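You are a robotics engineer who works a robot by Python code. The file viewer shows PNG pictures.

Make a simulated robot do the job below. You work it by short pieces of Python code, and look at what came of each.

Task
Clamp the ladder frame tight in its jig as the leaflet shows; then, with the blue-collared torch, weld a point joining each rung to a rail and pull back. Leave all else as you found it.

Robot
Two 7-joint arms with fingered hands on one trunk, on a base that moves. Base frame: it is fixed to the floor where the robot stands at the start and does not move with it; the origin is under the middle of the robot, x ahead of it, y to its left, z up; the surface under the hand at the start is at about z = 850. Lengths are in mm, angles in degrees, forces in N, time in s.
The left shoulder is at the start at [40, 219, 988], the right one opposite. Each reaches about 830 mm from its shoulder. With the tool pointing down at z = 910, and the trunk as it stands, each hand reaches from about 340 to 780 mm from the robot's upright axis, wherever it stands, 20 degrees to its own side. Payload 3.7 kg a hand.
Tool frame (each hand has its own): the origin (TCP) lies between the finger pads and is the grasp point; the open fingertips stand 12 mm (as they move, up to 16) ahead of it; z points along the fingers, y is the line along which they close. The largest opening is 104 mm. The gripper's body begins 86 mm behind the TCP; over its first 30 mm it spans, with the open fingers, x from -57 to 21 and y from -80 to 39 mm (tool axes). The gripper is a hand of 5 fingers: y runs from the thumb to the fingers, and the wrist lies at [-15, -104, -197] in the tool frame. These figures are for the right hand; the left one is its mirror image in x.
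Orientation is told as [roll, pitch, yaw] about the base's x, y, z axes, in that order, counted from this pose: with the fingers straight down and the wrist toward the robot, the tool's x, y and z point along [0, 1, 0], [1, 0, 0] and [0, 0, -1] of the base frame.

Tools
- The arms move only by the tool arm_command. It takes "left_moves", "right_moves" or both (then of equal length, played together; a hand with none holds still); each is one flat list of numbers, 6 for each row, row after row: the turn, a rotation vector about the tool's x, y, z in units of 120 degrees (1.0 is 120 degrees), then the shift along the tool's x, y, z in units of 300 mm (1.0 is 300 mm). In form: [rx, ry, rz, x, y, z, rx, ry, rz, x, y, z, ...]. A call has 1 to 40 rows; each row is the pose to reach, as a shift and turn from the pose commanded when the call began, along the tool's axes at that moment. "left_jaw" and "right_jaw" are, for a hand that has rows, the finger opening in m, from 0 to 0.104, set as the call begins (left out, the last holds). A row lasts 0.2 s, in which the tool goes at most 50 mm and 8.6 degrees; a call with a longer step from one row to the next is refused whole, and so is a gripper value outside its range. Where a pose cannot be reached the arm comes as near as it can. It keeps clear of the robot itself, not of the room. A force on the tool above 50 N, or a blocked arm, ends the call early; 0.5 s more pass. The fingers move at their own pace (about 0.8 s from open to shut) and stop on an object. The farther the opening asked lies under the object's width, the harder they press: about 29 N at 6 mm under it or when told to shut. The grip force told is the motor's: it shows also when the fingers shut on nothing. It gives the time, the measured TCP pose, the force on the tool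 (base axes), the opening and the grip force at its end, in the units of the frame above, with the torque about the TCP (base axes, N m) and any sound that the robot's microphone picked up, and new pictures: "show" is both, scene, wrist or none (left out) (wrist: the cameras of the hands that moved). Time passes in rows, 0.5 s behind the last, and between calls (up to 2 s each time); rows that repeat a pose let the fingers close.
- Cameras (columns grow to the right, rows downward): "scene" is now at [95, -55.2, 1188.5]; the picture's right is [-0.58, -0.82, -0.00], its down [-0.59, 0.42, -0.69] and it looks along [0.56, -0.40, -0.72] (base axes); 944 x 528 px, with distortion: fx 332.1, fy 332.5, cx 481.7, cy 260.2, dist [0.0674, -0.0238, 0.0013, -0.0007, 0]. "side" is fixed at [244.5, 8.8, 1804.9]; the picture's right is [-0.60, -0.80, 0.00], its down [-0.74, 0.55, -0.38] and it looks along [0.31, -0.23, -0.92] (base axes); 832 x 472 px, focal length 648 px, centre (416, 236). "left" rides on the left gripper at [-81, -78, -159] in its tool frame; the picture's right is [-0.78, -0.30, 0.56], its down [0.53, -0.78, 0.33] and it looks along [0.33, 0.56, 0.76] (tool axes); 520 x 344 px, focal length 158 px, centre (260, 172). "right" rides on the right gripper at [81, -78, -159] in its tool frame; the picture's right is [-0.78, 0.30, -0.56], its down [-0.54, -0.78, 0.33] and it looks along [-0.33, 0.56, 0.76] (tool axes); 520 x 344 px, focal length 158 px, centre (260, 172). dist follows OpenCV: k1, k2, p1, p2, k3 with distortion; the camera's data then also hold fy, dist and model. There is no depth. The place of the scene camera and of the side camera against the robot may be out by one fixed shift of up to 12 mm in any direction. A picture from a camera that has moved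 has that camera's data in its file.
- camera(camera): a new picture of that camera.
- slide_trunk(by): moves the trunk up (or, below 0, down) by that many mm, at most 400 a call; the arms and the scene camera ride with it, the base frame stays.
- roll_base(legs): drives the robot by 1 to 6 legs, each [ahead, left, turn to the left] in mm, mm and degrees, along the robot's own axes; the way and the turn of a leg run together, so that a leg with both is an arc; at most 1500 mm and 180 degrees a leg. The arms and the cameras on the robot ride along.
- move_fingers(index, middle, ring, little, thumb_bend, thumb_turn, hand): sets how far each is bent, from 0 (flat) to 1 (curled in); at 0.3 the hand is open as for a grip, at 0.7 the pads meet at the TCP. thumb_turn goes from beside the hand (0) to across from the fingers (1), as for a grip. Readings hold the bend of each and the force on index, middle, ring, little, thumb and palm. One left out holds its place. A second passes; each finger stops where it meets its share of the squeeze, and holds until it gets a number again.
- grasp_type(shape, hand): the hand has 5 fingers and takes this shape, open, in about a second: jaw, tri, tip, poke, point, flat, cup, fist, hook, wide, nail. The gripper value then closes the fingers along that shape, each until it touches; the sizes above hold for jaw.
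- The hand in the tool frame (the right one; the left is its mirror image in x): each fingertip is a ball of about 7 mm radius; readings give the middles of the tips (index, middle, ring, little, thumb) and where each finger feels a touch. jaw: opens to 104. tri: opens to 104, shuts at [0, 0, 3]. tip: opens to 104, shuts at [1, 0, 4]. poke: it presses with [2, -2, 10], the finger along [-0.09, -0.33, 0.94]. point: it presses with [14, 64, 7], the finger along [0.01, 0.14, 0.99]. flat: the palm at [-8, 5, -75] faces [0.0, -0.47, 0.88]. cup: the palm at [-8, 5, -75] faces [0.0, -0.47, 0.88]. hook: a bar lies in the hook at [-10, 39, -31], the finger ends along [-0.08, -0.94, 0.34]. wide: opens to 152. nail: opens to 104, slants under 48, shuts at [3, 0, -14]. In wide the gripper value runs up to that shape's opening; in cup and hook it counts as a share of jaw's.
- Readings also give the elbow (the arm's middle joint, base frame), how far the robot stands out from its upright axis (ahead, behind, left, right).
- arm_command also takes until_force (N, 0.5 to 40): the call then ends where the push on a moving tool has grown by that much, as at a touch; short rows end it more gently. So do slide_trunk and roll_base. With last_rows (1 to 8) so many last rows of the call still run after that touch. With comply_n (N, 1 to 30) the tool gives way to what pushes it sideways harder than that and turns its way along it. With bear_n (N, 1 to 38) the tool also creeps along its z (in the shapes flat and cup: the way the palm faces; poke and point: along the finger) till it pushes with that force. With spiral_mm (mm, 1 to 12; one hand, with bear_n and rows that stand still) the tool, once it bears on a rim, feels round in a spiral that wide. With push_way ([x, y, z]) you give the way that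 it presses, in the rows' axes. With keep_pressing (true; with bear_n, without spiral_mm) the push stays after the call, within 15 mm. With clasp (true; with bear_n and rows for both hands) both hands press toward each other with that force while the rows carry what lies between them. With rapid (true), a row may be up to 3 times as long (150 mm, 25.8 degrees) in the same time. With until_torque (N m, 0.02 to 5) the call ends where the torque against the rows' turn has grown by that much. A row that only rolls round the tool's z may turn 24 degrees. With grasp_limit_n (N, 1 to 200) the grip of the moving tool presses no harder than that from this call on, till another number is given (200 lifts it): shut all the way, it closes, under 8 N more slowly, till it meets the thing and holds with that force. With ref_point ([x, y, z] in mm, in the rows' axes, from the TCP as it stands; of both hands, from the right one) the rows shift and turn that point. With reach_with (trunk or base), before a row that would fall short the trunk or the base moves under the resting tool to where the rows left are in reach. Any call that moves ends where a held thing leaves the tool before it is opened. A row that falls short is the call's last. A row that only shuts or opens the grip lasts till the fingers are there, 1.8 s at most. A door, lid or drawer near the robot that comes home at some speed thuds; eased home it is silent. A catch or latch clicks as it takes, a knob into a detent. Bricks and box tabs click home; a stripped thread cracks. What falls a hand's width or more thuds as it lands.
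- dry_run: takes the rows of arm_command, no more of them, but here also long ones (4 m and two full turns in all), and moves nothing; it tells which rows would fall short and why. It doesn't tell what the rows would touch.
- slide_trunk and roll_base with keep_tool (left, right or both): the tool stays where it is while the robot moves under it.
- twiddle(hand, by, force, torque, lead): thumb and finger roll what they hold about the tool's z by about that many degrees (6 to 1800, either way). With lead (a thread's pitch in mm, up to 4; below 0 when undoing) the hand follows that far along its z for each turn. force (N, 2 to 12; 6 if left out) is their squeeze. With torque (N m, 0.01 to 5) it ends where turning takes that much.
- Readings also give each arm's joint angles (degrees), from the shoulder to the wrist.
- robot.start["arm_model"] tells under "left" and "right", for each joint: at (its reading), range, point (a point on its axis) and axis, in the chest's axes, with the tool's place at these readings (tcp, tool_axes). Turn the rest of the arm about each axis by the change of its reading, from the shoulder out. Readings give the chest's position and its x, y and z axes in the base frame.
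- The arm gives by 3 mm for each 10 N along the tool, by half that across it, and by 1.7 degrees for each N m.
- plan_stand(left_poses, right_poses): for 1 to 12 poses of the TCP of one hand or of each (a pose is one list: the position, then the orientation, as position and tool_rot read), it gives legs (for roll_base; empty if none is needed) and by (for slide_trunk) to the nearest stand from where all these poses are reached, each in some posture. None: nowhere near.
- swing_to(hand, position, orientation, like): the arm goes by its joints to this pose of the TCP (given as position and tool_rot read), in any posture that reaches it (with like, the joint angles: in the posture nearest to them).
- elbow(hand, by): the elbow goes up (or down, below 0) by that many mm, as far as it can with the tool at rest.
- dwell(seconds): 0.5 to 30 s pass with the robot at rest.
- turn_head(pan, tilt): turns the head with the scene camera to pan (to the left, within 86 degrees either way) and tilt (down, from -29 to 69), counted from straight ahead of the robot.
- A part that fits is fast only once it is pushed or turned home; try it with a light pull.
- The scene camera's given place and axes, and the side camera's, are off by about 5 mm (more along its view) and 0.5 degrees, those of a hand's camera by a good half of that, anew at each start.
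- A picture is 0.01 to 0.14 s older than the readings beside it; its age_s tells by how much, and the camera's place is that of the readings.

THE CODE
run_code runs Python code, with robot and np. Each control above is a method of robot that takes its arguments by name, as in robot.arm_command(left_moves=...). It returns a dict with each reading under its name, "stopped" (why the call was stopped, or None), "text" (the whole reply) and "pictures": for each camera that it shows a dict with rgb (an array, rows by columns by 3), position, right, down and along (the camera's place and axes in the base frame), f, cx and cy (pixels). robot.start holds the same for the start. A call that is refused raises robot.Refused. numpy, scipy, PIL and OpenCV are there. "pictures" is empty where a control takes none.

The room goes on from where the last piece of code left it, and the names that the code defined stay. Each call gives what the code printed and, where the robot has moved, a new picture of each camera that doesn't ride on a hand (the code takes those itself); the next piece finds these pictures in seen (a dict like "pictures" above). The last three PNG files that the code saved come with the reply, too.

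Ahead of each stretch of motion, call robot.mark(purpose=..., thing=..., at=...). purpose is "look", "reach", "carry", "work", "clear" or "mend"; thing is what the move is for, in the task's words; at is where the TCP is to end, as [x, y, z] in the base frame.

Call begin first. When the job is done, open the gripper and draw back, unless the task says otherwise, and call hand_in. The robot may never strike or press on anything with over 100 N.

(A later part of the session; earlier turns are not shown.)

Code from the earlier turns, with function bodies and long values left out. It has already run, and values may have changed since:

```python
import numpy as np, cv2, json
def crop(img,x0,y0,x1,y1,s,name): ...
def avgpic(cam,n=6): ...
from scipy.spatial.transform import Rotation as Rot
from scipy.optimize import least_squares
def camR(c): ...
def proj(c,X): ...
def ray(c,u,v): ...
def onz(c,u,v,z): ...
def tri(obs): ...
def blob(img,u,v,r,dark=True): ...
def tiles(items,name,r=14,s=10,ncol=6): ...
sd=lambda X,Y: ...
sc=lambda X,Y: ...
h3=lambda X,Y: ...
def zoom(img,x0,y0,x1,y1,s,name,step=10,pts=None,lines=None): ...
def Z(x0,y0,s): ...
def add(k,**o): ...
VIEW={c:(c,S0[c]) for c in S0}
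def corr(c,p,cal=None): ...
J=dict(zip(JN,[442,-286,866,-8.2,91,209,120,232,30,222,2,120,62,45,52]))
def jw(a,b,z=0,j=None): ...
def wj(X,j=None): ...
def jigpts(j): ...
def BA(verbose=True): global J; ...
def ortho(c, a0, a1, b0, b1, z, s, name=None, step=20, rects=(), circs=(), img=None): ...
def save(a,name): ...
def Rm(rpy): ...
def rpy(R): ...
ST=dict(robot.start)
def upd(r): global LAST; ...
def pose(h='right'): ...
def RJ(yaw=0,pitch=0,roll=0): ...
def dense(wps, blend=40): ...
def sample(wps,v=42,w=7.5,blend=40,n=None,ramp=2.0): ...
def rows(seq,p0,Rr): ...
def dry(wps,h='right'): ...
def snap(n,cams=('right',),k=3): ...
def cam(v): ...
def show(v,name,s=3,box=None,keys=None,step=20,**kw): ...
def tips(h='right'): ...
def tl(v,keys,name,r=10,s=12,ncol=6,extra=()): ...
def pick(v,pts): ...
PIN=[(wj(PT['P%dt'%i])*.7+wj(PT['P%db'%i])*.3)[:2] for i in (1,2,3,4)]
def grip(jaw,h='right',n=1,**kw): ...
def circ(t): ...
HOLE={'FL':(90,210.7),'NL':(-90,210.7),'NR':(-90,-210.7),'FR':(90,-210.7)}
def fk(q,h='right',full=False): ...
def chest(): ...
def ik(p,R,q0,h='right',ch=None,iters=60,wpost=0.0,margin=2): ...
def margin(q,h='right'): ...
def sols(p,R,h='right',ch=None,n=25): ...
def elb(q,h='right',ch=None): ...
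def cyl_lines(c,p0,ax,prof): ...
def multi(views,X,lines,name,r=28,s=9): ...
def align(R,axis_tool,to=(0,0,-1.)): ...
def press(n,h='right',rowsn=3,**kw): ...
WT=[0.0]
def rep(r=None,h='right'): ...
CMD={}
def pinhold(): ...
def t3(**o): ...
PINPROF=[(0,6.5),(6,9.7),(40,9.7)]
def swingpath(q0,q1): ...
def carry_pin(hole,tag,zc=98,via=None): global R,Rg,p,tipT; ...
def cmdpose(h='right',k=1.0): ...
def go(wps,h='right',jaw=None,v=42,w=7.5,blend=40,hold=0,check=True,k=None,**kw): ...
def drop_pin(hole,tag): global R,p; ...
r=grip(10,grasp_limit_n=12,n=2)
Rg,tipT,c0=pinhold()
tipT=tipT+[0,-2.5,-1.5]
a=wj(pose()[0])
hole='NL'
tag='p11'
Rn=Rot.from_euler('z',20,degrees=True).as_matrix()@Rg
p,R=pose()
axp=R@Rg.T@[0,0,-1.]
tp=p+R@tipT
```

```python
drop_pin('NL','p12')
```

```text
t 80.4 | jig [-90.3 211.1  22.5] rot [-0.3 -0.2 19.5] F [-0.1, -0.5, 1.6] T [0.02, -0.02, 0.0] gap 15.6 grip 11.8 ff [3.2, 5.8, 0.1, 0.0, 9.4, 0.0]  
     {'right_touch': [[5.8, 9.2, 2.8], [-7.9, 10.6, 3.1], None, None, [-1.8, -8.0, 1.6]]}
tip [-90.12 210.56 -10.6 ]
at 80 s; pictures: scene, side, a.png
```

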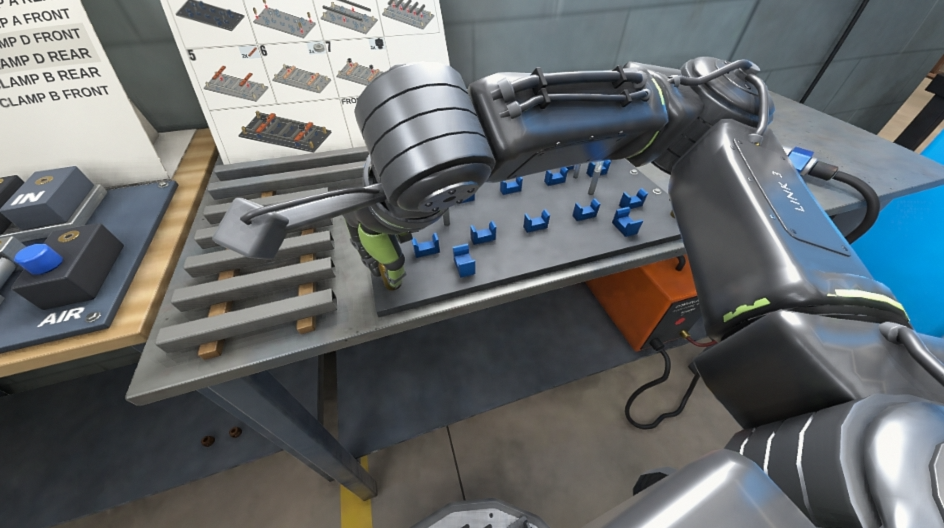

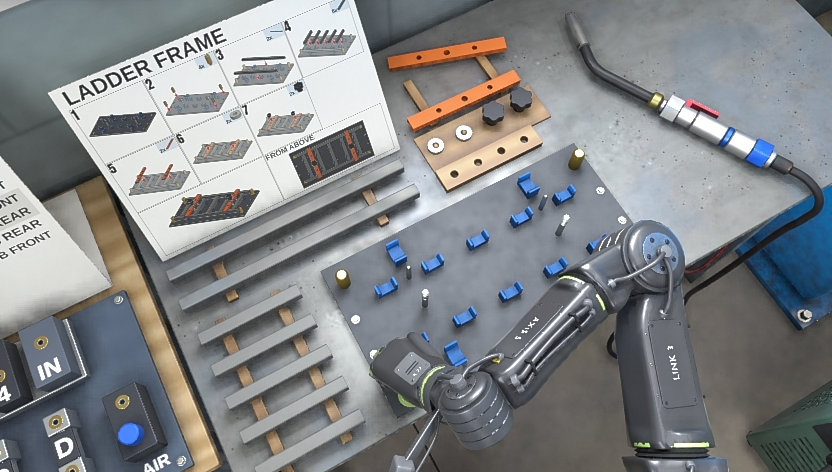

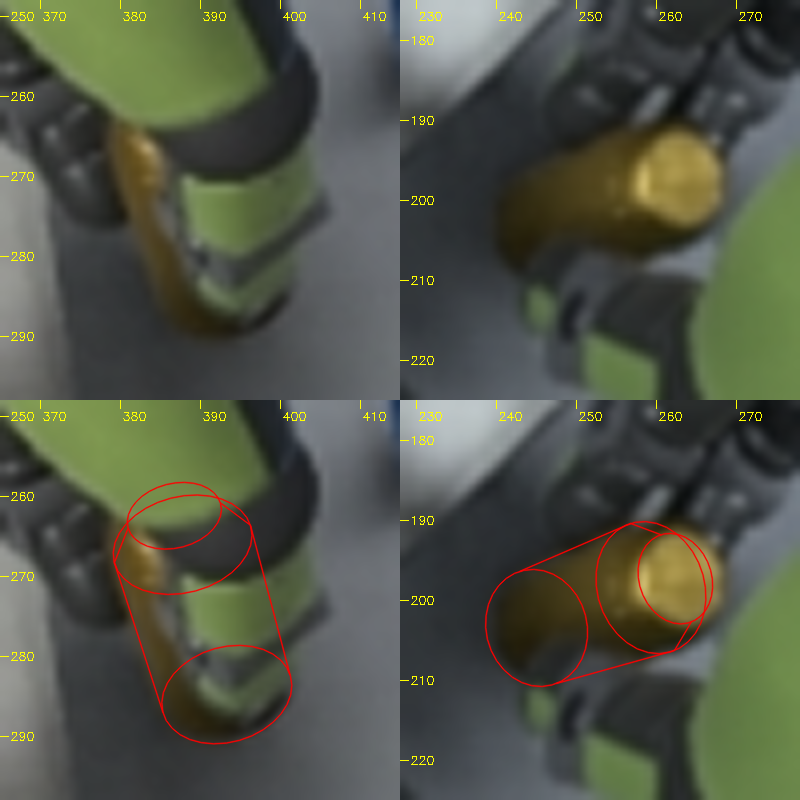

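```python
for v in ['p1side','p1scene']: pass
tubes=[(169.5,239.3,20,400),(221.5,239.3,20,400)]+[(a,355,20,159) for a in(-100.5,-48.5,3.5,55.5,107.5)]
def prof(v,z,along,a0,a1,b0,b1,s=4):
    o=ortho(cam(v),a0,a1,b0,b1,z,s,step=0).astype(float).mean(2)
    if along=='a': x=a1-(np.arange(o.shape[0])+.5)/s;y=o.mean(1)
    else: x=b1-(np.arange(o.shape[1])+.5)/s;y=o.mean(0)
    return x,y
def edges(v,z,along,a0,a1,b0,b1,th=4):
    from scipy.ndimage import gaussian_filter1d as gf
    x,y=prof(v,z,along,a0,a1,b0,b1);g=gf(y,2,order=1)*4
    return [(round(x[i],1),round(g[i])) for i in range(2,len(g)-2) if abs(g[i])>th and abs(g[i])>=abs(g[i-1]) and abs(g[i])>abs(g[i+1])]
def pe(*a,**k): print(a,[(float(x),int(g)) for x,g in edges(*a,**k)])
for v in('p1side','p1scene'):
    pe(v,18.5,'a',140,240,60,100);pe(v,18.5,'a',140,240,390,430)
    pe(v,18.5,'a',-120,125,325,380)
    for a in(169,221): pe(v,18.5,'b',a-5,a+5,28,50);pe(v,18.5,'b',a-5,a+5,428,452)
    for a in(-100,4,108): pe(v,18.5,'b',a-5,a+5,265,287);pe(v,18.5,'b',a-5,a+5,424,446)
ortho(cam('p1side'),-140,260,20,470,18.5,3.2,'a.png',rects=tubes);
```

```text
('p1side', 18.5, 'a', 140, 240, 60, 100) [(236.9, 6), (232.1, -14), (229.9, 21), (212.6, -36), (196.9, 12), (193.1, 12), (185.9, 7), (182.6, 7), (179.9, -36), (177.6, 21), (160.9, -32), (146.6, 8), (141.6, 11)]
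('p1side', 18.5, 'a', 140, 240, 390, 430) [(230.9, 16), (216.4, 11), (213.4, -37), (198.1, 6), (195.9, 4), (178.9, 17), (164.1, 9), (161.4, -38), (147.4, 7)]
('p1side', 18.5, 'a', -120, 125, 325, 380) [(118.9, -5), (116.6, 20), (102.4, 5), (99.1, -40), (86.6, 7), (82.4, 5), (78.1, 5), (74.4, 7), (66.6, -5), (64.4, 23), (47.1, -38), (35.9, 7), (32.9, 5), (28.4, 6), (24.4, 8), (14.6, -8), (12.4, 25), (-4.6, -39), (-9.1, 4), (-14.9, 7), (-18.4, 6), (-23.4, 6), (-26.1, 8), (-37.4, -9), (-39.4, 27), (-56.4, -39), (-60.4, 5), (-65.9, 6), (-69.4, 5), (-76.9, 9), (-89.4, -10), (-91.4, 29), (-108.4, -35), (-116.9, 6)]
('p1side', 18.5, 'b', 164, 174, 28, 50) [(40.6, -12), (38.6, 12)]
('p1side', 18.5, 'b', 164, 174, 428, 452) [(441.9, -6), (439.4, 23)]
('p1side', 18.5, 'b', 216, 226, 28, 50) [(40.4, -13), (38.1, 5)]
('p1side', 18.5, 'b', 216, 226, 428, 452) [(441.9, -8), (439.4, 27)]
('p1side', 18.5, 'b', -105, -95, 265, 287) [(276.1, -14), (273.9, 8)]
('p1side', 18.5, 'b', -105, -95, 424, 446) [(437.4, 8), (433.6, 17), (428.6, 9), (426.9, 9)]
('p1side', 18.5, 'b', -1, 9, 265, 287) [(276.4, -10), (274.6, 12)]
('p1side', 18.5, 'b', -1, 9, 424, 446) [(436.1, -8), (433.6, 21)]
('p1side', 18.5, 'b', 103, 113, 265, 287) [(276.1, -12), (273.4, -5), (270.4, 14)]
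('p1side', 18.5, 'b', 103, 113, 424, 446) [(436.4, -6), (433.6, 21)]
('p1scene', 18.5, 'a', 140, 240, 60, 100) [(234.1, 9), (212.6, -16), (181.1, 24), (160.6, -16)]
('p1scene', 18.5, 'a', 140, 240, 390, 430) [(232.9, -11), (212.1, -13), (181.4, 21), (160.1, -14)]
('p1scene', 18.5, 'a', -120, 125, 325, 380) [(119.1, 21), (98.1, -18), (73.9, 5), (66.9, 25), (46.6, -19), (14.9, 33), (-5.1, -23), (-37.1, 41), (-56.9, -26), (-89.4, 41), (-109.1, -28)]
('p1scene', 18.5, 'b', 164, 174, 28, 50) [(39.4, -12)]
('p1scene', 18.5, 'b', 164, 174, 428, 452) [(451.1, -19), (442.4, 25)]
('p1scene', 18.5, 'b', 216, 226, 28, 50) [(38.6, 16), (33.1, -29)]
('p1scene', 18.5, 'b', 216, 226, 428, 452) [(451.1, -15), (442.4, 30)]
('p1scene', 18.5, 'b', -105, -95, 265, 287) [(277.9, 8), (275.9, -81), (272.6, 41)]
('p1scene', 18.5, 'b', -105, -95, 424, 446) [(445.1, -4), (442.9, 35), (435.1, 15)]
('p1scene', 18.5, 'b', -1, 9, 265, 287) [(277.9, 7), (275.6, -65), (273.1, 39)]
('p1scene', 18.5, 'b', -1, 9, 424, 446) [(442.6, 26), (435.1, 12)]
('p1scene', 18.5, 'b', 103, 113, 265, 287) [(278.1, 5), (275.4, -46), (272.9, 19)]
('p1scene', 18.5, 'b', 103, 113, 424, 446) [(442.6, 24), (434.9, 12)]
at 80 s; pictures: a.png
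```

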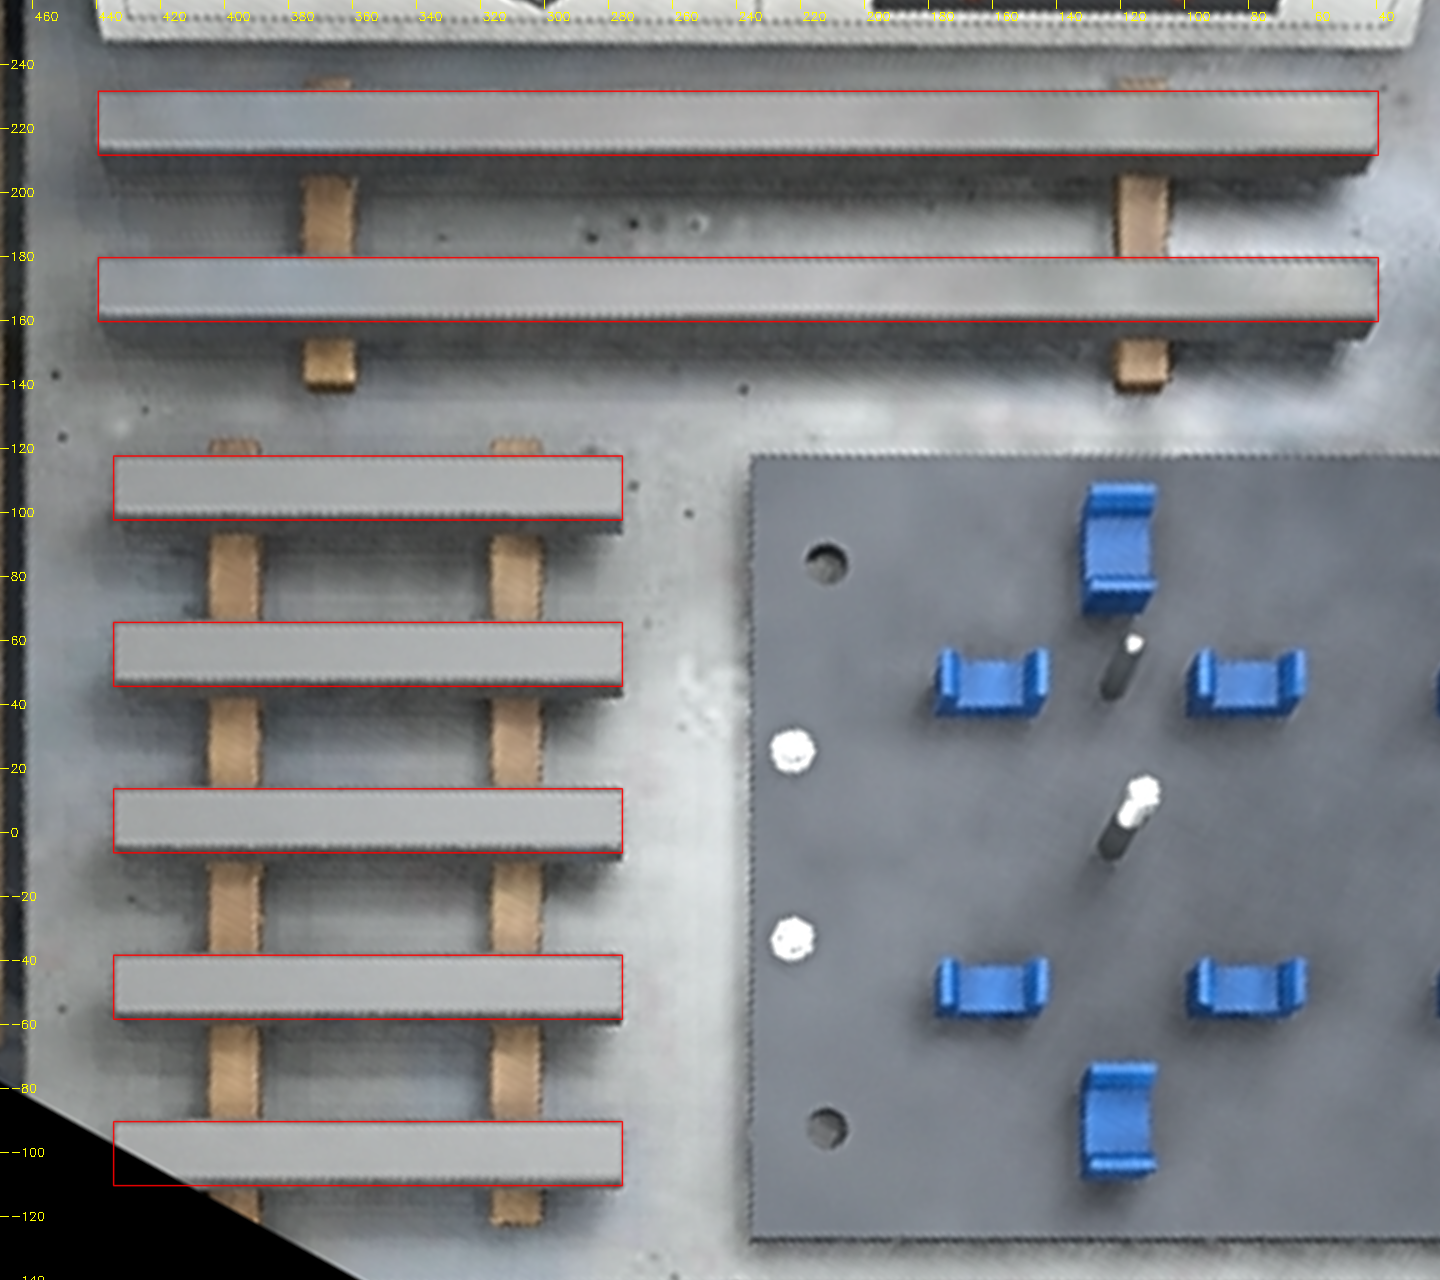

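```python
WT[0]=0;p,R=pose();a=wj(p)
robot.mark(purpose='clear',thing='fourth locating pin',at=list(jw(a[0],a[1],80)))
grip(35)
robot.mark(purpose='reach',thing='first rail',at=list(jw(170,239.7,13)))
go([(jw(a[0],a[1],85),R,22),(jw(170,239.7,85),RJ(),28),(jw(170,239.7,13),RJ())],v=38,hold=1)
r=grip(14,grasp_limit_n=18,n=3)
snap('r1',('right','scene'))
def box_lines(c,ctr,Rb,dims):
    d=np.array(dims)/2;S=[np.array([i,j,k]) for i in(-1,1) for j in(-1,1) for k in(-1,1)];L=[]
    for i,s in enumerate(S):
        for t in S[i+1:]:
            if np.abs(s-t).sum()==2:
                X=np.linspace(ctr+Rb@(s*d),ctr+Rb@(t*d),12);X=X[(X-c['position'])@c['along']>15]
                if len(X)>1: L.append(proj(c,X))
    return L
def RZ(deg): return Rot.from_euler('z',J['yaw']+deg,degrees=True).as_matrix()
show('r1right','a.png',keys=['hFL','bFL','bNL','cFL','sLt','gLt'],lines=box_lines(cam('r1right'),jw(170,239.7,8.5),RZ(0),(20,400,20)));
```

```text
t 81.9 | jig [-90.  210.8  21.7] rot [-0.3 -0.1 19.5] F [-0.2, -0.8, 1.2] T [-0.02, 0.01, -0.01] gap 35.0 grip 0.0 ff [0.0, 0.0, 0.0, 0.0, 0.0, 0.0]  
     {'right_mean force': [-0.11, -0.08, 0.92]}
   tips [[9.4, 24.1, 4.1], [-8.8, 23.9, 4.8], [-25.1, -8.7, -57.4], [-35.8, -8.1, -62.0], [0.3, -24.8, 3.3]]
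t 85.0 | jig [171.6 239.5  16.1] rot [ 0.  -0.2  0.1] F [-0.5, 0.1, 2.2] T [-0.02, -0.1, -0.02] gap 34.3 grip 0.0 ff [0.1, 1.9, 0.1, 0.0, 0.1, 0.1]  
     {'right_touch': [None, [-8.6, 42.8, -0.8], None, None, None]}
t 87.3 | jig [169.9 239.2  15. ] rot [ 0.  -0.1  0.2] F [-0.6, -0.3, -0.7] T [-0.04, 0.02, -0.05] gap 17.2 grip 13.7 ff [6.3, 5.5, 0.1, 0.0, 11.7, 0.1]  
     {'right_mean force': [0.01, 0.0, -0.01], 'right_touch': [[9.2, 11.5, 4.0], [-9.6, 11.2, 3.0], None, None, [-0.1, -8.7, 2.5]]}
   tips [[8.5, 14.6, 3.8], [-8.9, 15.9, 2.6], [-24.3, -4.2, -66.4], [-37.5, -5.1, -70.9], [0.3, -14.5, 1.9]]
at 87 s; pictures: scene, side, a.png
```

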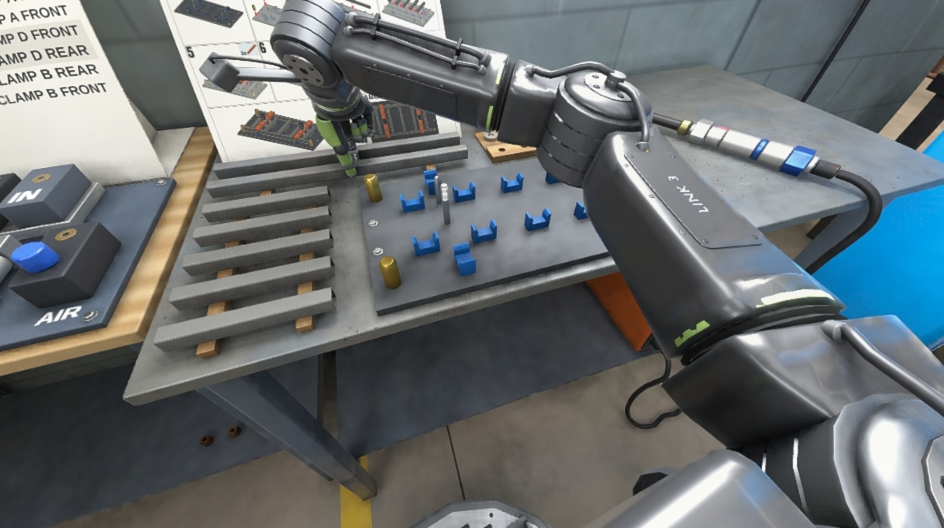

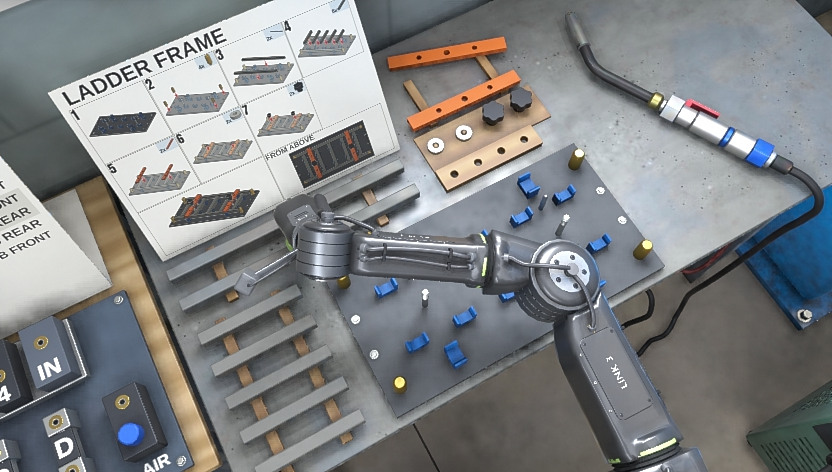

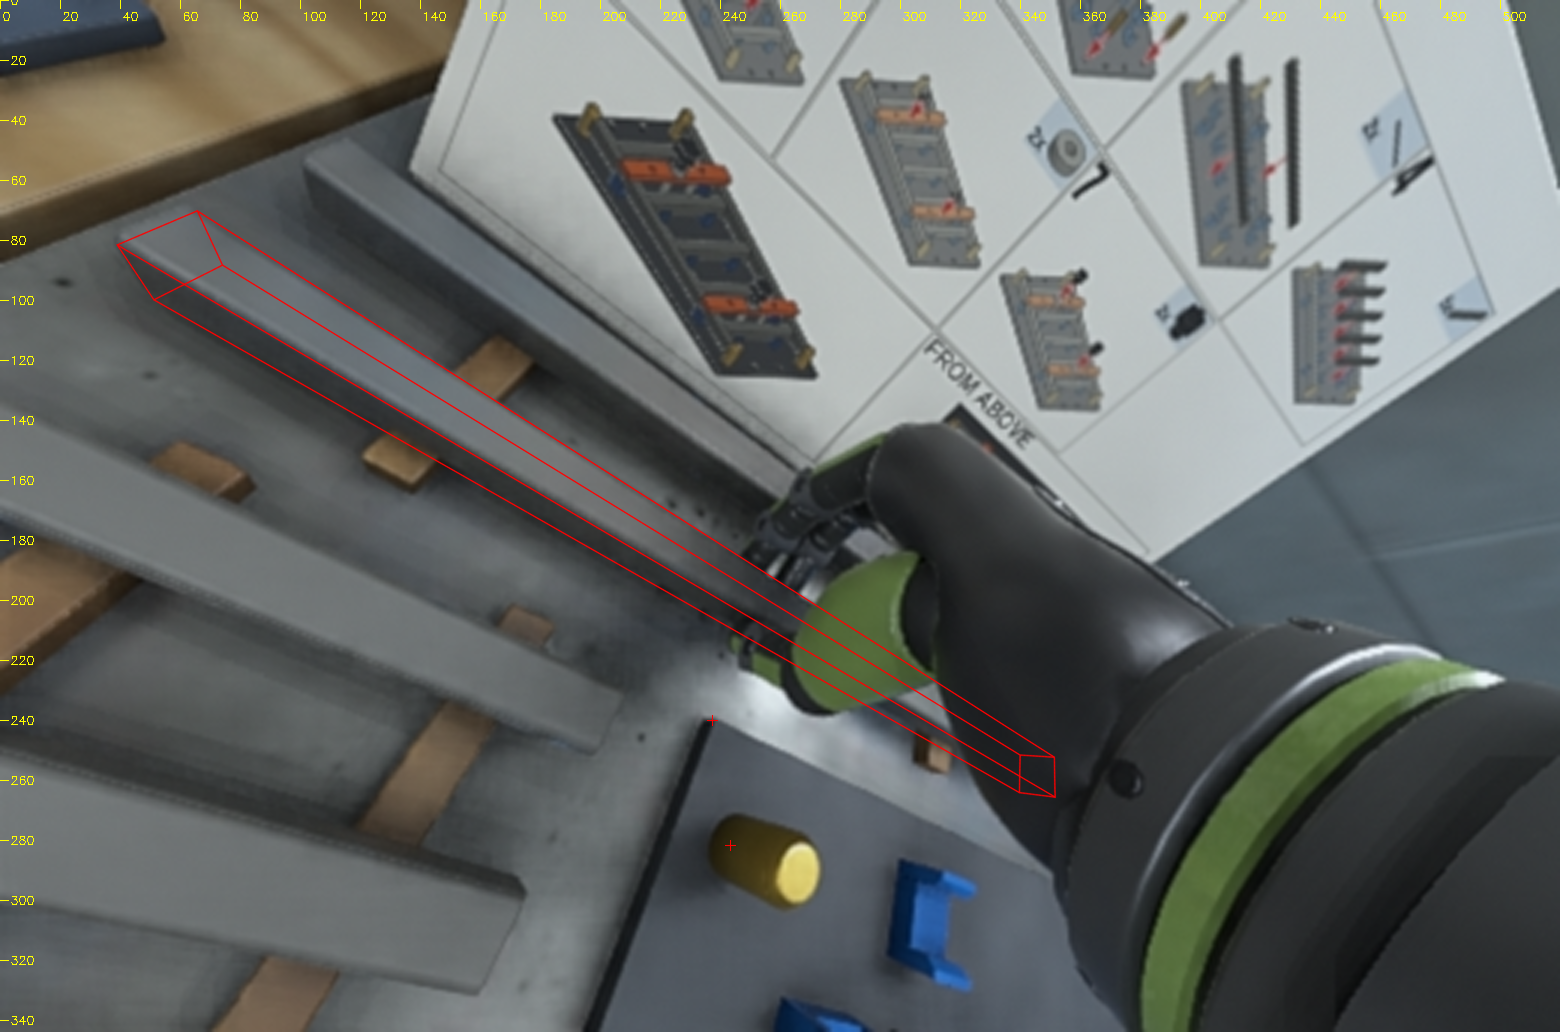

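```python
p,R=pose();a=wj(p);Rg=R.copy()
ctrT=R.T@(jw(170,239.7,8.5)-p);RbT=R.T@RZ(0);print(ctrT)
WT[0]=3.0
robot.mark(purpose='carry',thing='first rail',at=list(jw(-90,0,20)-Rg@ctrT))
go([(jw(a[0],a[1],105),Rg,28),(jw(-90,0,100)-Rg@ctrT,Rg,25),(jw(-90,0,58)-Rg@ctrT,Rg)],v=32,ramp=3) if False else None
go([(jw(a[0],a[1],108),Rg,28),(jw(-90,0,102)-Rg@ctrT,Rg,20),(jw(-90,0,58)-Rg@ctrT,Rg)],v=30,hold=2,grasp_limit_n=20,jaw=12)
snap('r2',('right','scene','side'));p,R=pose();print('ctr',wj(p+R@ctrT))
def ends(tag,ctr,Rb,dims,name,views=('scene','side','right'),r=22,s=8):
    rowsI=[]
    for sg in(1,-1):
        X=ctr+Rb@[0,sg*(dims[1]/2-6),0];T=[]
        for v in views:
            c=cam(tag+v);u,w=proj(c,X)[0];Hh,W=c['rgb'].shape[:2]
            x0=int(np.clip(u-r,0,W-2*r));y0=int(np.clip(w-r,0,Hh-2*r))
            T.append(np.vstack([zoom(c['rgb'],x0,y0,x0+2*r,y0+2*r,s,None),zoom(c['rgb'],x0,y0,x0+2*r,y0+2*r,s,None,lines=box_lines(c,ctr,Rb,dims))]))
        rowsI.append(np.hstack(T))
    save(np.vstack(rowsI),name)
ends('r2',p+R@ctrT,R@RbT,(20,400,20),'a.png')
```

```text
[0.49 0.08 6.49]
t 92.3 | jig [-90.7  -2.   66.7] rot [ 0.1 -0.2  0.2] F [0.2, 0.4, -3.9] T [-0.02, 0.01, 0.0] gap 14.7 grip 16.4 ff [8.2, 7.7, 0.0, 0.0, 15.8, 0.0]  
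     {'right_mean force': [0.06, -0.12, -3.34], 'right_touch': [[9.1, 10.5, 4.2], [-9.2, 10.2, 2.5], None, None, [0.1, -10.2, 2.8]]}
ctr [-90.56  -1.51  60.2 ]
at 92 s; pictures: scene, side, a.png
```

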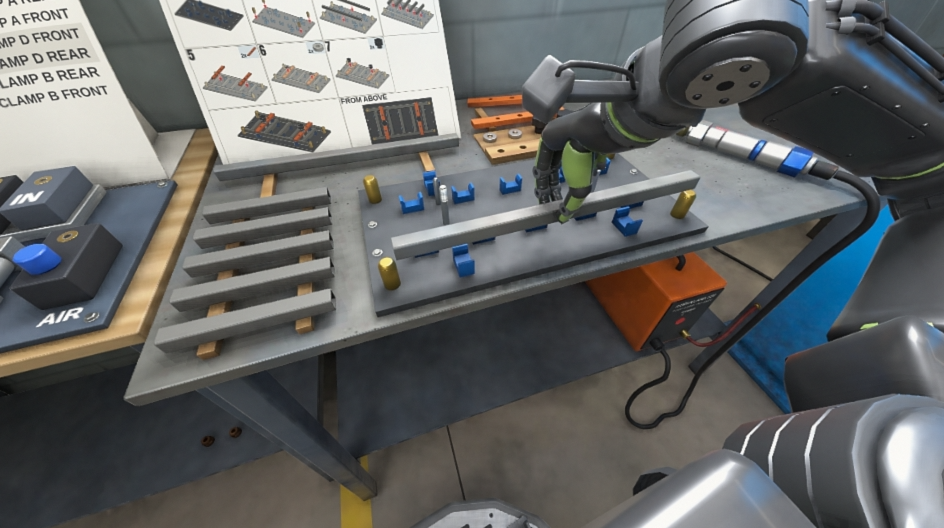

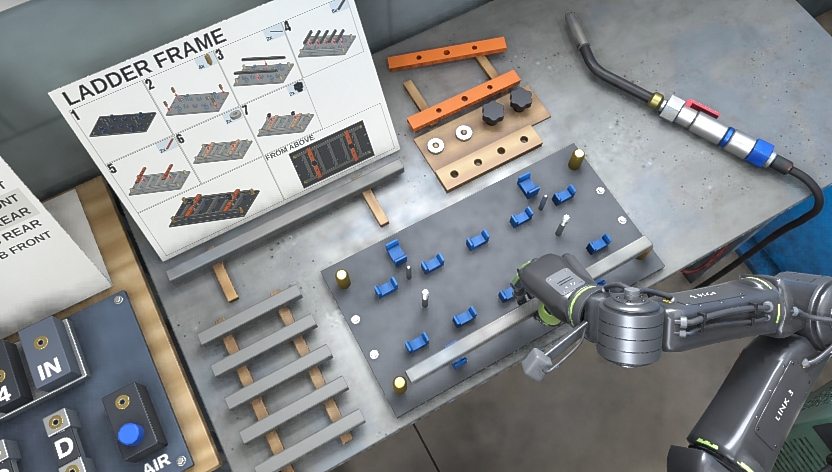

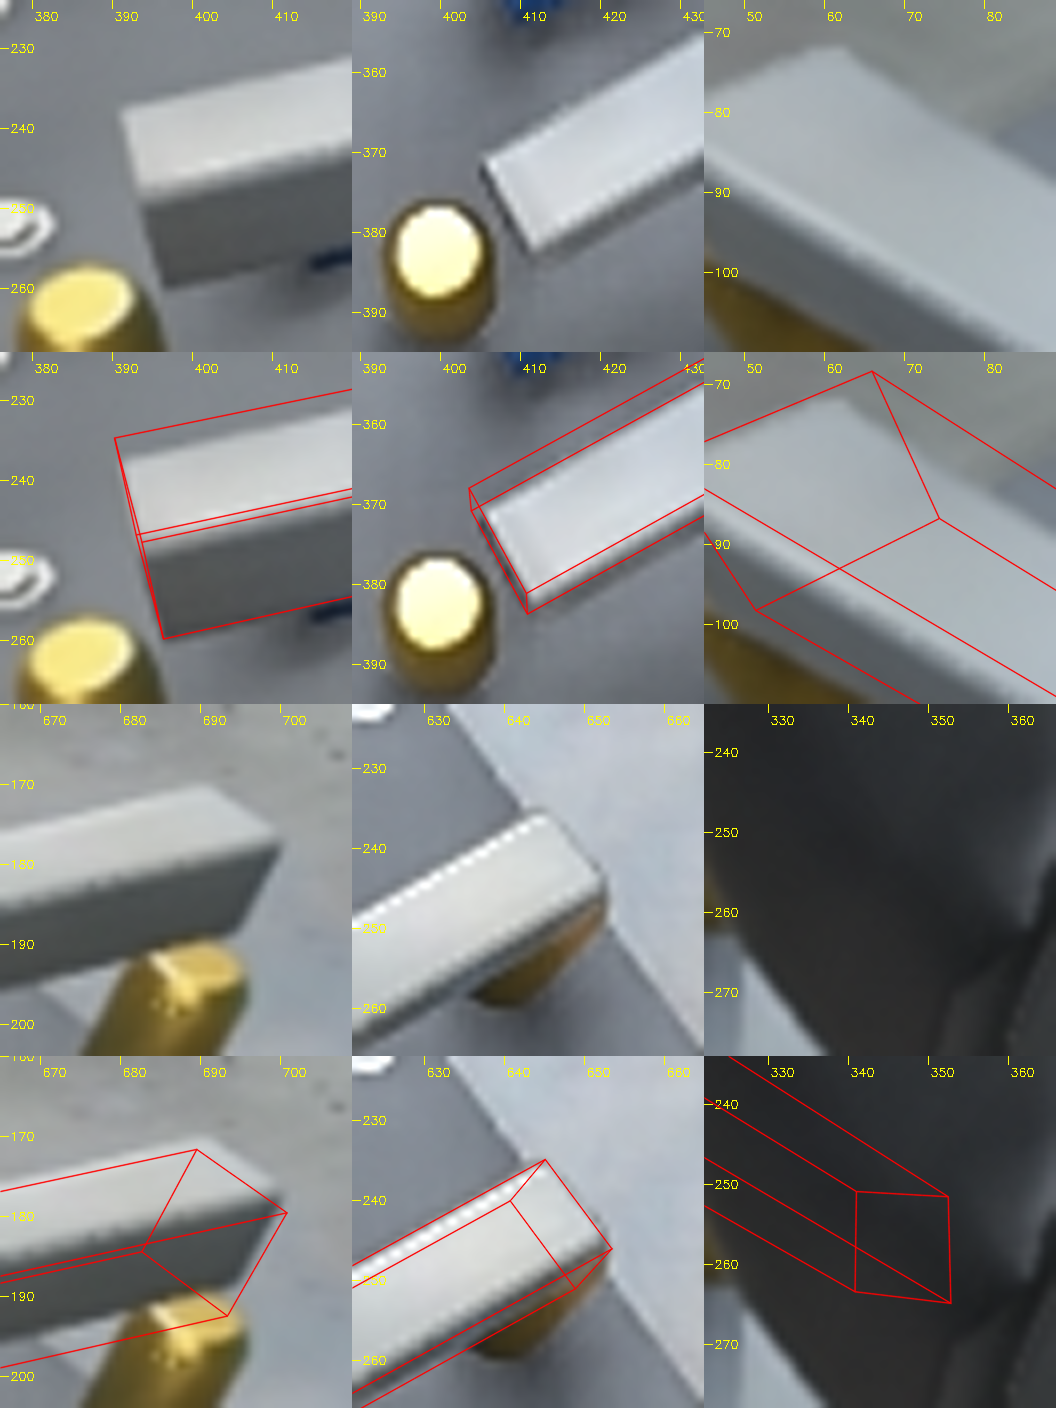

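```python
from scipy.ndimage import map_coordinates, gaussian_filter
def tube_edges(c,ctr,Rb,dims,rr=2.0,ys=None):
    W,L,Hh=dims;cl=Rb.T@(c['position']-ctr);P3=[];T3=[]
    th=np.radians(np.arange(0,360,10.)+5);sec=np.stack([np.sign(np.cos(th))*(W/2-rr)+rr*np.cos(th),np.sign(np.sin(th))*(Hh/2-rr)+rr*np.sin(th)],1)
    c2=cl[[0,2]];d=sec-c2;ang=np.arctan2(d[:,0]*(-c2[1])-d[:,1]*(-c2[0]),d@(-c2))
    E=[sec[ang.argmin()],sec[ang.argmax()]]
    if abs(c2[0])>W/2+.12*abs(c2[1]): E.append(np.array([np.sign(c2[0])*(W/2-rr*.29),Hh/2-rr*.29]))
    for e in E:
        for y in ys: P3.append([e[0],y,e[1]]);T3.append([0,1,0])
    for sg in(1,-1):
        for x in np.linspace(-W/2+4,W/2-4,5): P3.append([x,sg*L/2,Hh/2]);T3.append([1,0,0])
        if abs(c2[0])>W/2+.4*abs(c2[1]):
            for z in np.linspace(-Hh/2+4,Hh/2-4,4): P3.append([np.sign(c2[0])*W/2,sg*L/2,z]);T3.append([0,0,1])
    return np.array(P3,float),np.array(T3,float)
def fit_box(views,ctr,Rb,dims,ys,rr=2.0,prior=(3,3,3,3,8,3),search=(4,2.5,1.5),edgefn=None,verbose=True,occl=None):
    ims={v:[gaussian_filter(cam(v)['rgb'][...,k].astype(float),.6) for k in range(3)] for v in views}
    x=np.zeros(6)
    def ps(x): return ctr+x[:3],Rb@Rot.from_rotvec(np.radians(x[3:])).as_matrix()
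    for sr in search:
        D=[];c_,R_=ps(x)
        for v in views:
            c=cam(v);P3,T3=(edgefn or tube_edges)(c,c_,R_,dims,rr,ys);Xw=c_+P3@R_.T
            u=proj(c,Xw);t=proj(c,Xw+T3@R_.T)-u;t/=np.linalg.norm(t,axis=1)[:,None]+1e-9;n=np.stack([-t[:,1],t[:,0]],1)
            Hh,W=c['rgb'].shape[:2];ok=(u[:,0]>5)&(u[:,0]<W-5)&(u[:,1]>5)&(u[:,1]<Hh-5)&((Xw-c['position'])@c['along']>20)
            if VIEW[v][0]=='right': ok&=~((u[:,0]>238)&(u[:,1]>135))
            if occl: ok&=~occl(v,u)
            s=np.arange(-sr-.5,sr+.51,.25);g=0
            for k in range(3):
                pr=0
                for dt in(-1,0,1):
                    q=u[:,None,:]+s[None,:,None]*n[:,None,:]+dt*t[:,None,:]-.5
                    pr=pr+map_coordinates(ims[v][k],[q[...,1],q[...,0]],order=1,mode='nearest')/3
                g=g+np.gradient(pr,.25,axis=1)**2
            g=np.sqrt(g/3);wg=g*np.exp(-s**2/(2*(sr*.9)**2));i=wg.argmax(1);ar=np.arange(len(i))
            ok&=(i>0)&(i<len(s)-1)&(g[ar,i]>4)
            off=np.array([(s[max(k-3,0):k+4]*g[j,max(k-3,0):k+4]**4).sum()/((g[j,max(k-3,0):k+4]**4).sum()+1e-9) for j,k in enumerate(i)])
            D.append((c,P3[ok],(u+off[:,None]*n)[ok],n[ok]))
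        def res(x):
            c_,R_=ps(x);return np.concatenate([((proj(c,c_+P3@R_.T)-m)*n).sum(1)/.4 for c,P3,m,n in D if len(P3)]+[x/np.array(prior)])
        sol=least_squares(res,x,loss='cauchy',f_scale=1.2);x=sol.x
    c_,R_=ps(x)
    if verbose:
        r_=res(x)[:-6]*.4;print('fit n',[len(d[1]) for d in D],'med',np.median(np.abs(r_)).round(2),'ctr',wj(c_),'rot(a,b,z)',np.degrees(Rot.from_matrix(RZ(0).T@R_).as_rotvec()),'dx',x)
    return c_,R_
ysR=np.r_[np.linspace(-192,-70,14),np.linspace(70,192,14)]
for vs in(['r2scene','r2side'],['r2scene','r2side','r2right']):
    cb,Rb=fit_box(vs,p+R@ctrT,R@RbT,(20,400,20),ysR)
ends('r2',cb,Rb,(20,400,20),'a.png')
```

```text
fit n [100, 91] med 0.25 ctr [-91.63  -1.46  61.62] rot(a,b,z) [-0.36  2.43  0.55] dx [-1.05  0.2   1.42 -0.46  2.53  0.55]
fit n [100, 91, 50] med 0.29 ctr [-91.62  -1.59  61.51] rot(a,b,z) [-0.41  1.38  0.6 ] dx [-1.06  0.07  1.31 -0.5   1.48  0.6 ]
at 92 s; pictures: a.png
```

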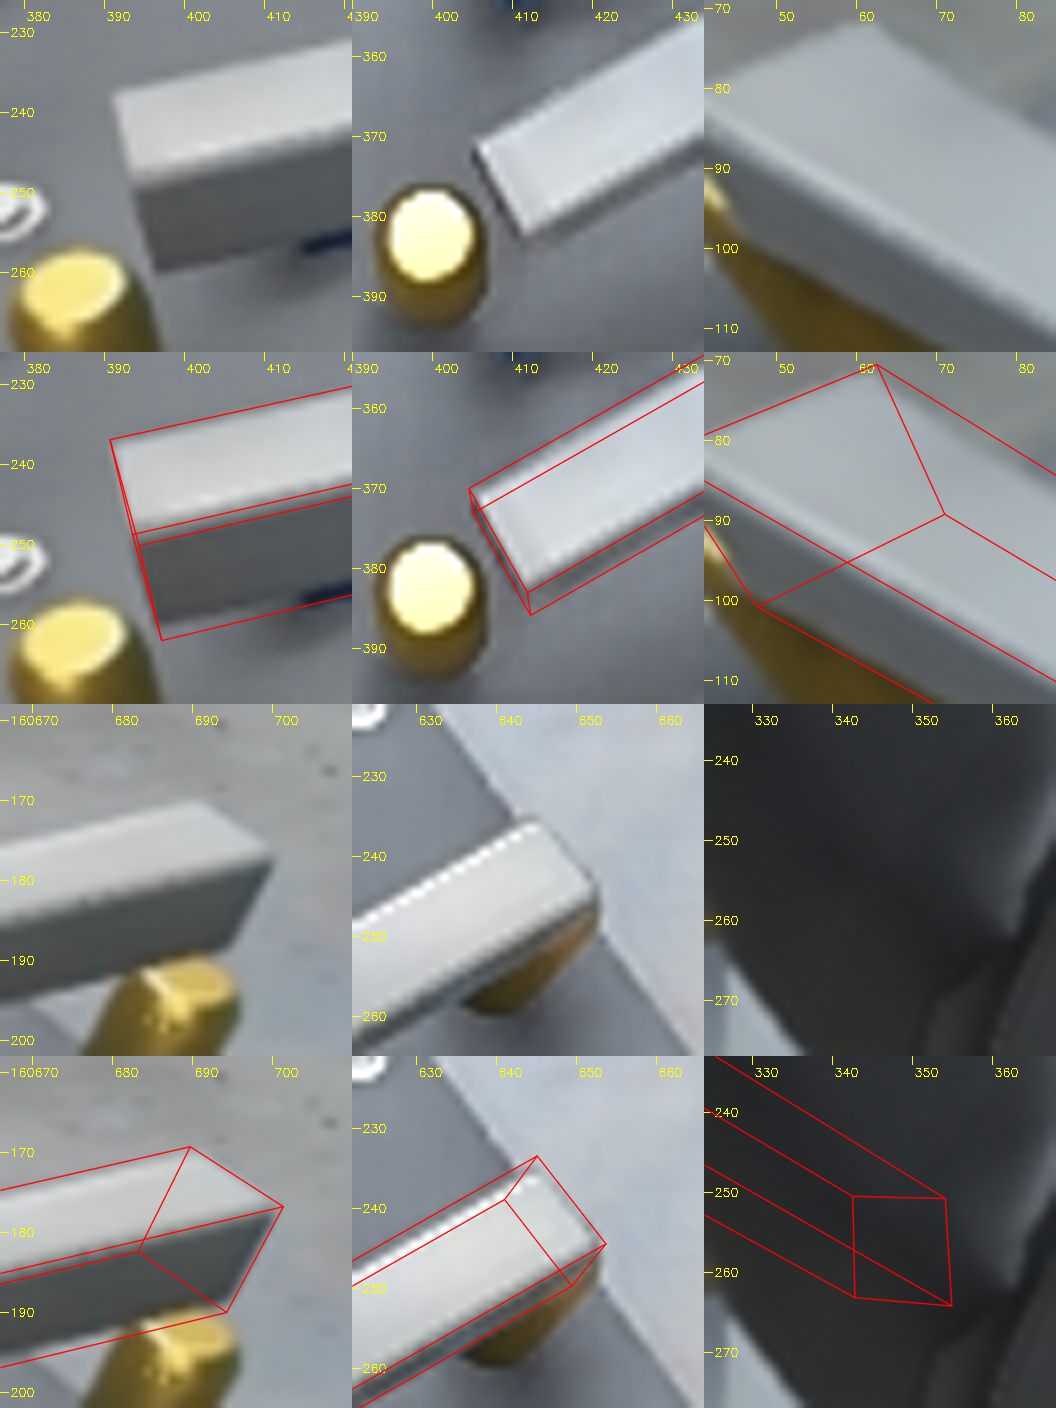

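```python
def inhand(cb,Rb):
    p,R=pose();return R.T@(cb-p),R.T@Rb
def tcp_for(ctr,Rb): 
    Rn=Rb@RbT.T;return ctr-Rn@ctrT,Rn
ctrT,RbT=inhand(cb,Rb)
r=go([tcp_for(jw(-90,0,54),RZ(0))+(3,),tcp_for(jw(-90,0,16),RZ(0))],v=5,until_force=6)
p,R=pose();print('ctr',wj(p+R@ctrT))
snap('r3',('right','scene','side'))
cb,Rb=fit_box(['r3scene','r3side'],p+R@ctrT,R@RbT,(20,400,20),ysR,rr=2.6)
ends('r3',jw(-90,0,20),RZ(0),(20,400,20),'a.png')
```

```text
t 95.1 | jig [-87.8  -0.1  27. ] rot [ 0.6 -1.3  0.2] F [0.3, 0.9, -2.5] T [0.03, 0.03, 0.01] gap 15.8 grip 17.6 ff [8.0, 8.0, 0.1, 0.1, 16.5, 0.0] | stop stopped in row 12 (right hand): the force on the tool changed by as much as was asked; the commanded pose now lies on the row's line, as far along as the tool got
     {'right_touch': [[9.8, 10.0, 3.6], [-9.0, 9.7, 2.7], None, None, [0.3, -9.8, 2.7]]}
ctr [-88.67   0.38  21.8 ]
fit n [97, 91] med 0.21 ctr [-89.61   0.63  22.66] rot(a,b,z) [0.05 0.1  0.05] dx [-0.89  0.38  0.86 -0.04 -0.18 -0.56]
at 95 s; pictures: scene, side, a.png
```

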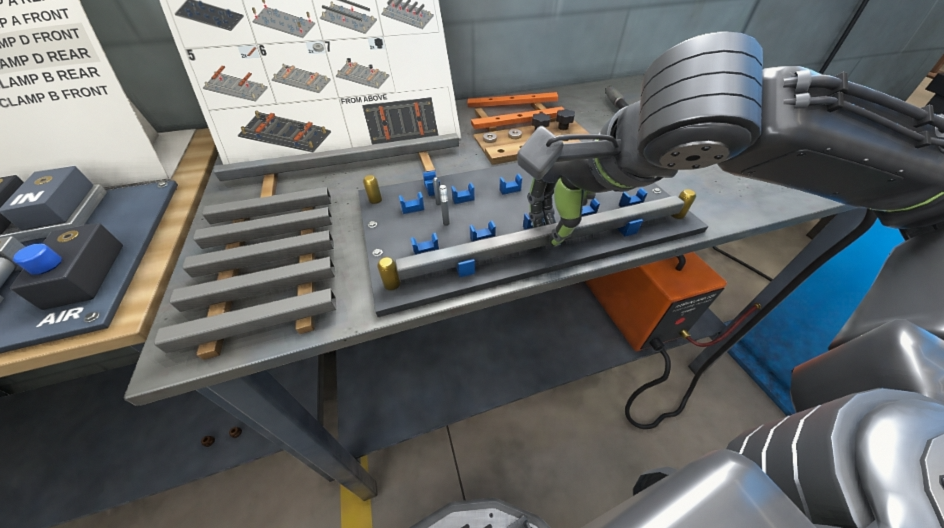

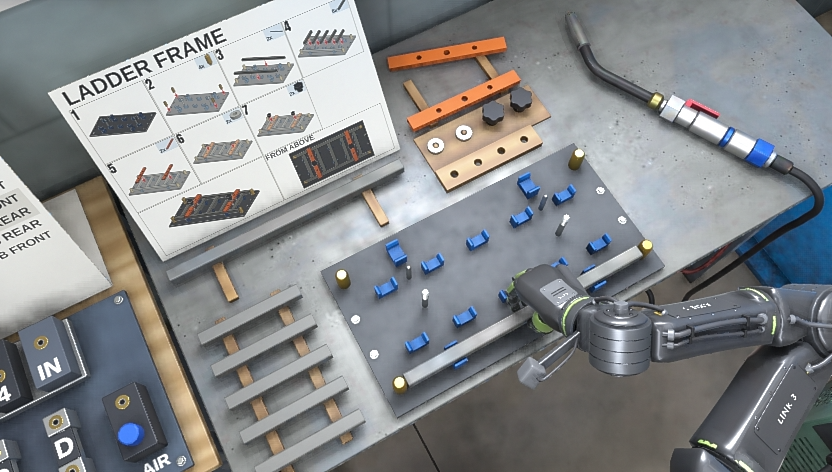

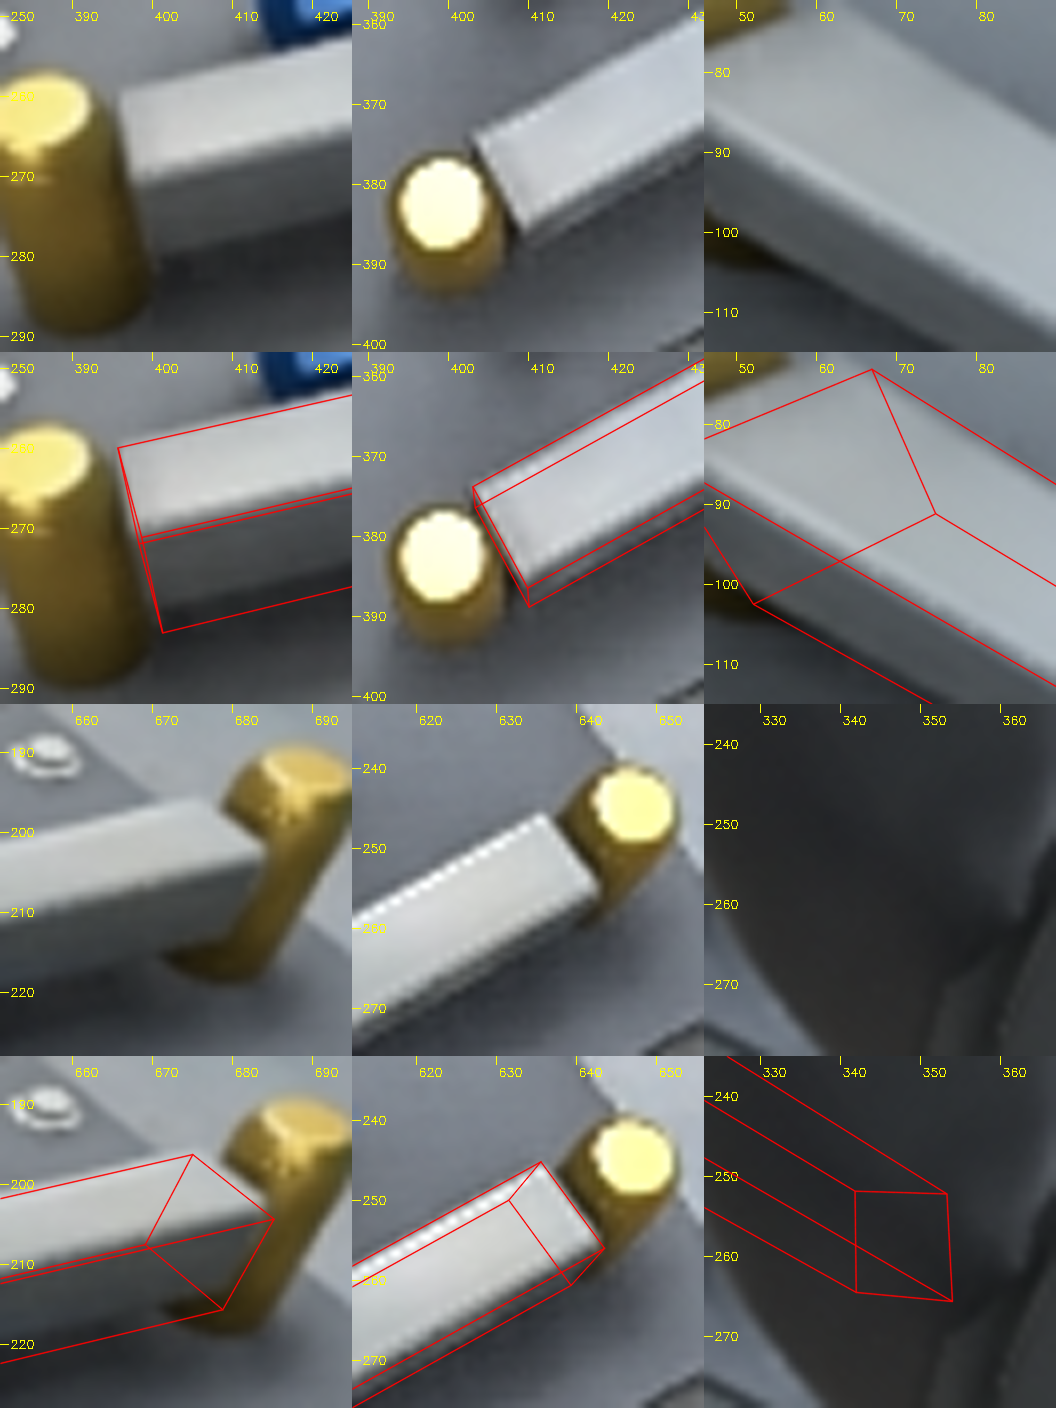

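```python
WT[0]=0;p,R=pose();a=wj(p)
robot.mark(purpose='clear',thing='first rail',at=list(jw(a[0],a[1],90)))
grip(27)
robot.mark(purpose='reach',thing='second rail',at=list(jw(221,239.7,15)))
go([(jw(a[0],a[1],100),RJ(),25),(jw(215,239.7,95),RJ(),30),(jw(221,239.7,36),RJ())],v=40,jaw=30)
snap('r4',('right','scene','side'))
cb,Rb=fit_box(['r4scene','r4side'],jw(-90,0,22),RZ(0),(20,400,20),np.linspace(-190,190,30),rr=2.6)
cb,Rb=fit_box(['r4scene','r4side'],jw(222,239.7,9),RZ(0),(20,400,20),ysR,rr=2.6)
```

```text
t 96.4 | jig [-87.3  -0.2  26.7] rot [ 0.6 -1.4  0.1] F [0.7, -0.1, 0.4] T [0.05, 0.01, 0.01] gap 27.5 grip 0.0 ff [0.0, 0.1, 0.1, 0.0, 0.1, 0.0]  
     {'right_mean force': [-0.42, 0.13, -0.2]}
   tips [[8.8, 19.5, 4.0], [-9.1, 20.2, 4.5], [-25.6, -6.8, -57.0], [-37.3, -7.3, -65.3], [-0.1, -21.2, 2.6]]
t 100.5 | jig [221.3 237.4  36.2] rot [ 0.  -0.3 -0.5] F [-0.3, 0.2, 0.6] T [-0.01, -0.01, -0.05] gap 30.7 grip 0.0 ff [0.0, 0.0, 0.0, 0.0, 0.0, 0.0]  
fit n [72, 92] med 0.35 ctr [-89.81   0.27  24.22] rot(a,b,z) [-0.7  -0.34 -0.16] dx [ 0.23  0.24  2.22 -0.7  -0.34 -0.16]
fit n [102, 90] med 0.24 ctr [222.48 239.7    9.73] rot(a,b,z) [-0.01 -3.4   0.02] dx [ 0.47 -0.07  0.73 -0.01 -3.4   0.02]
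at 100 s; pictures: scene, side
```

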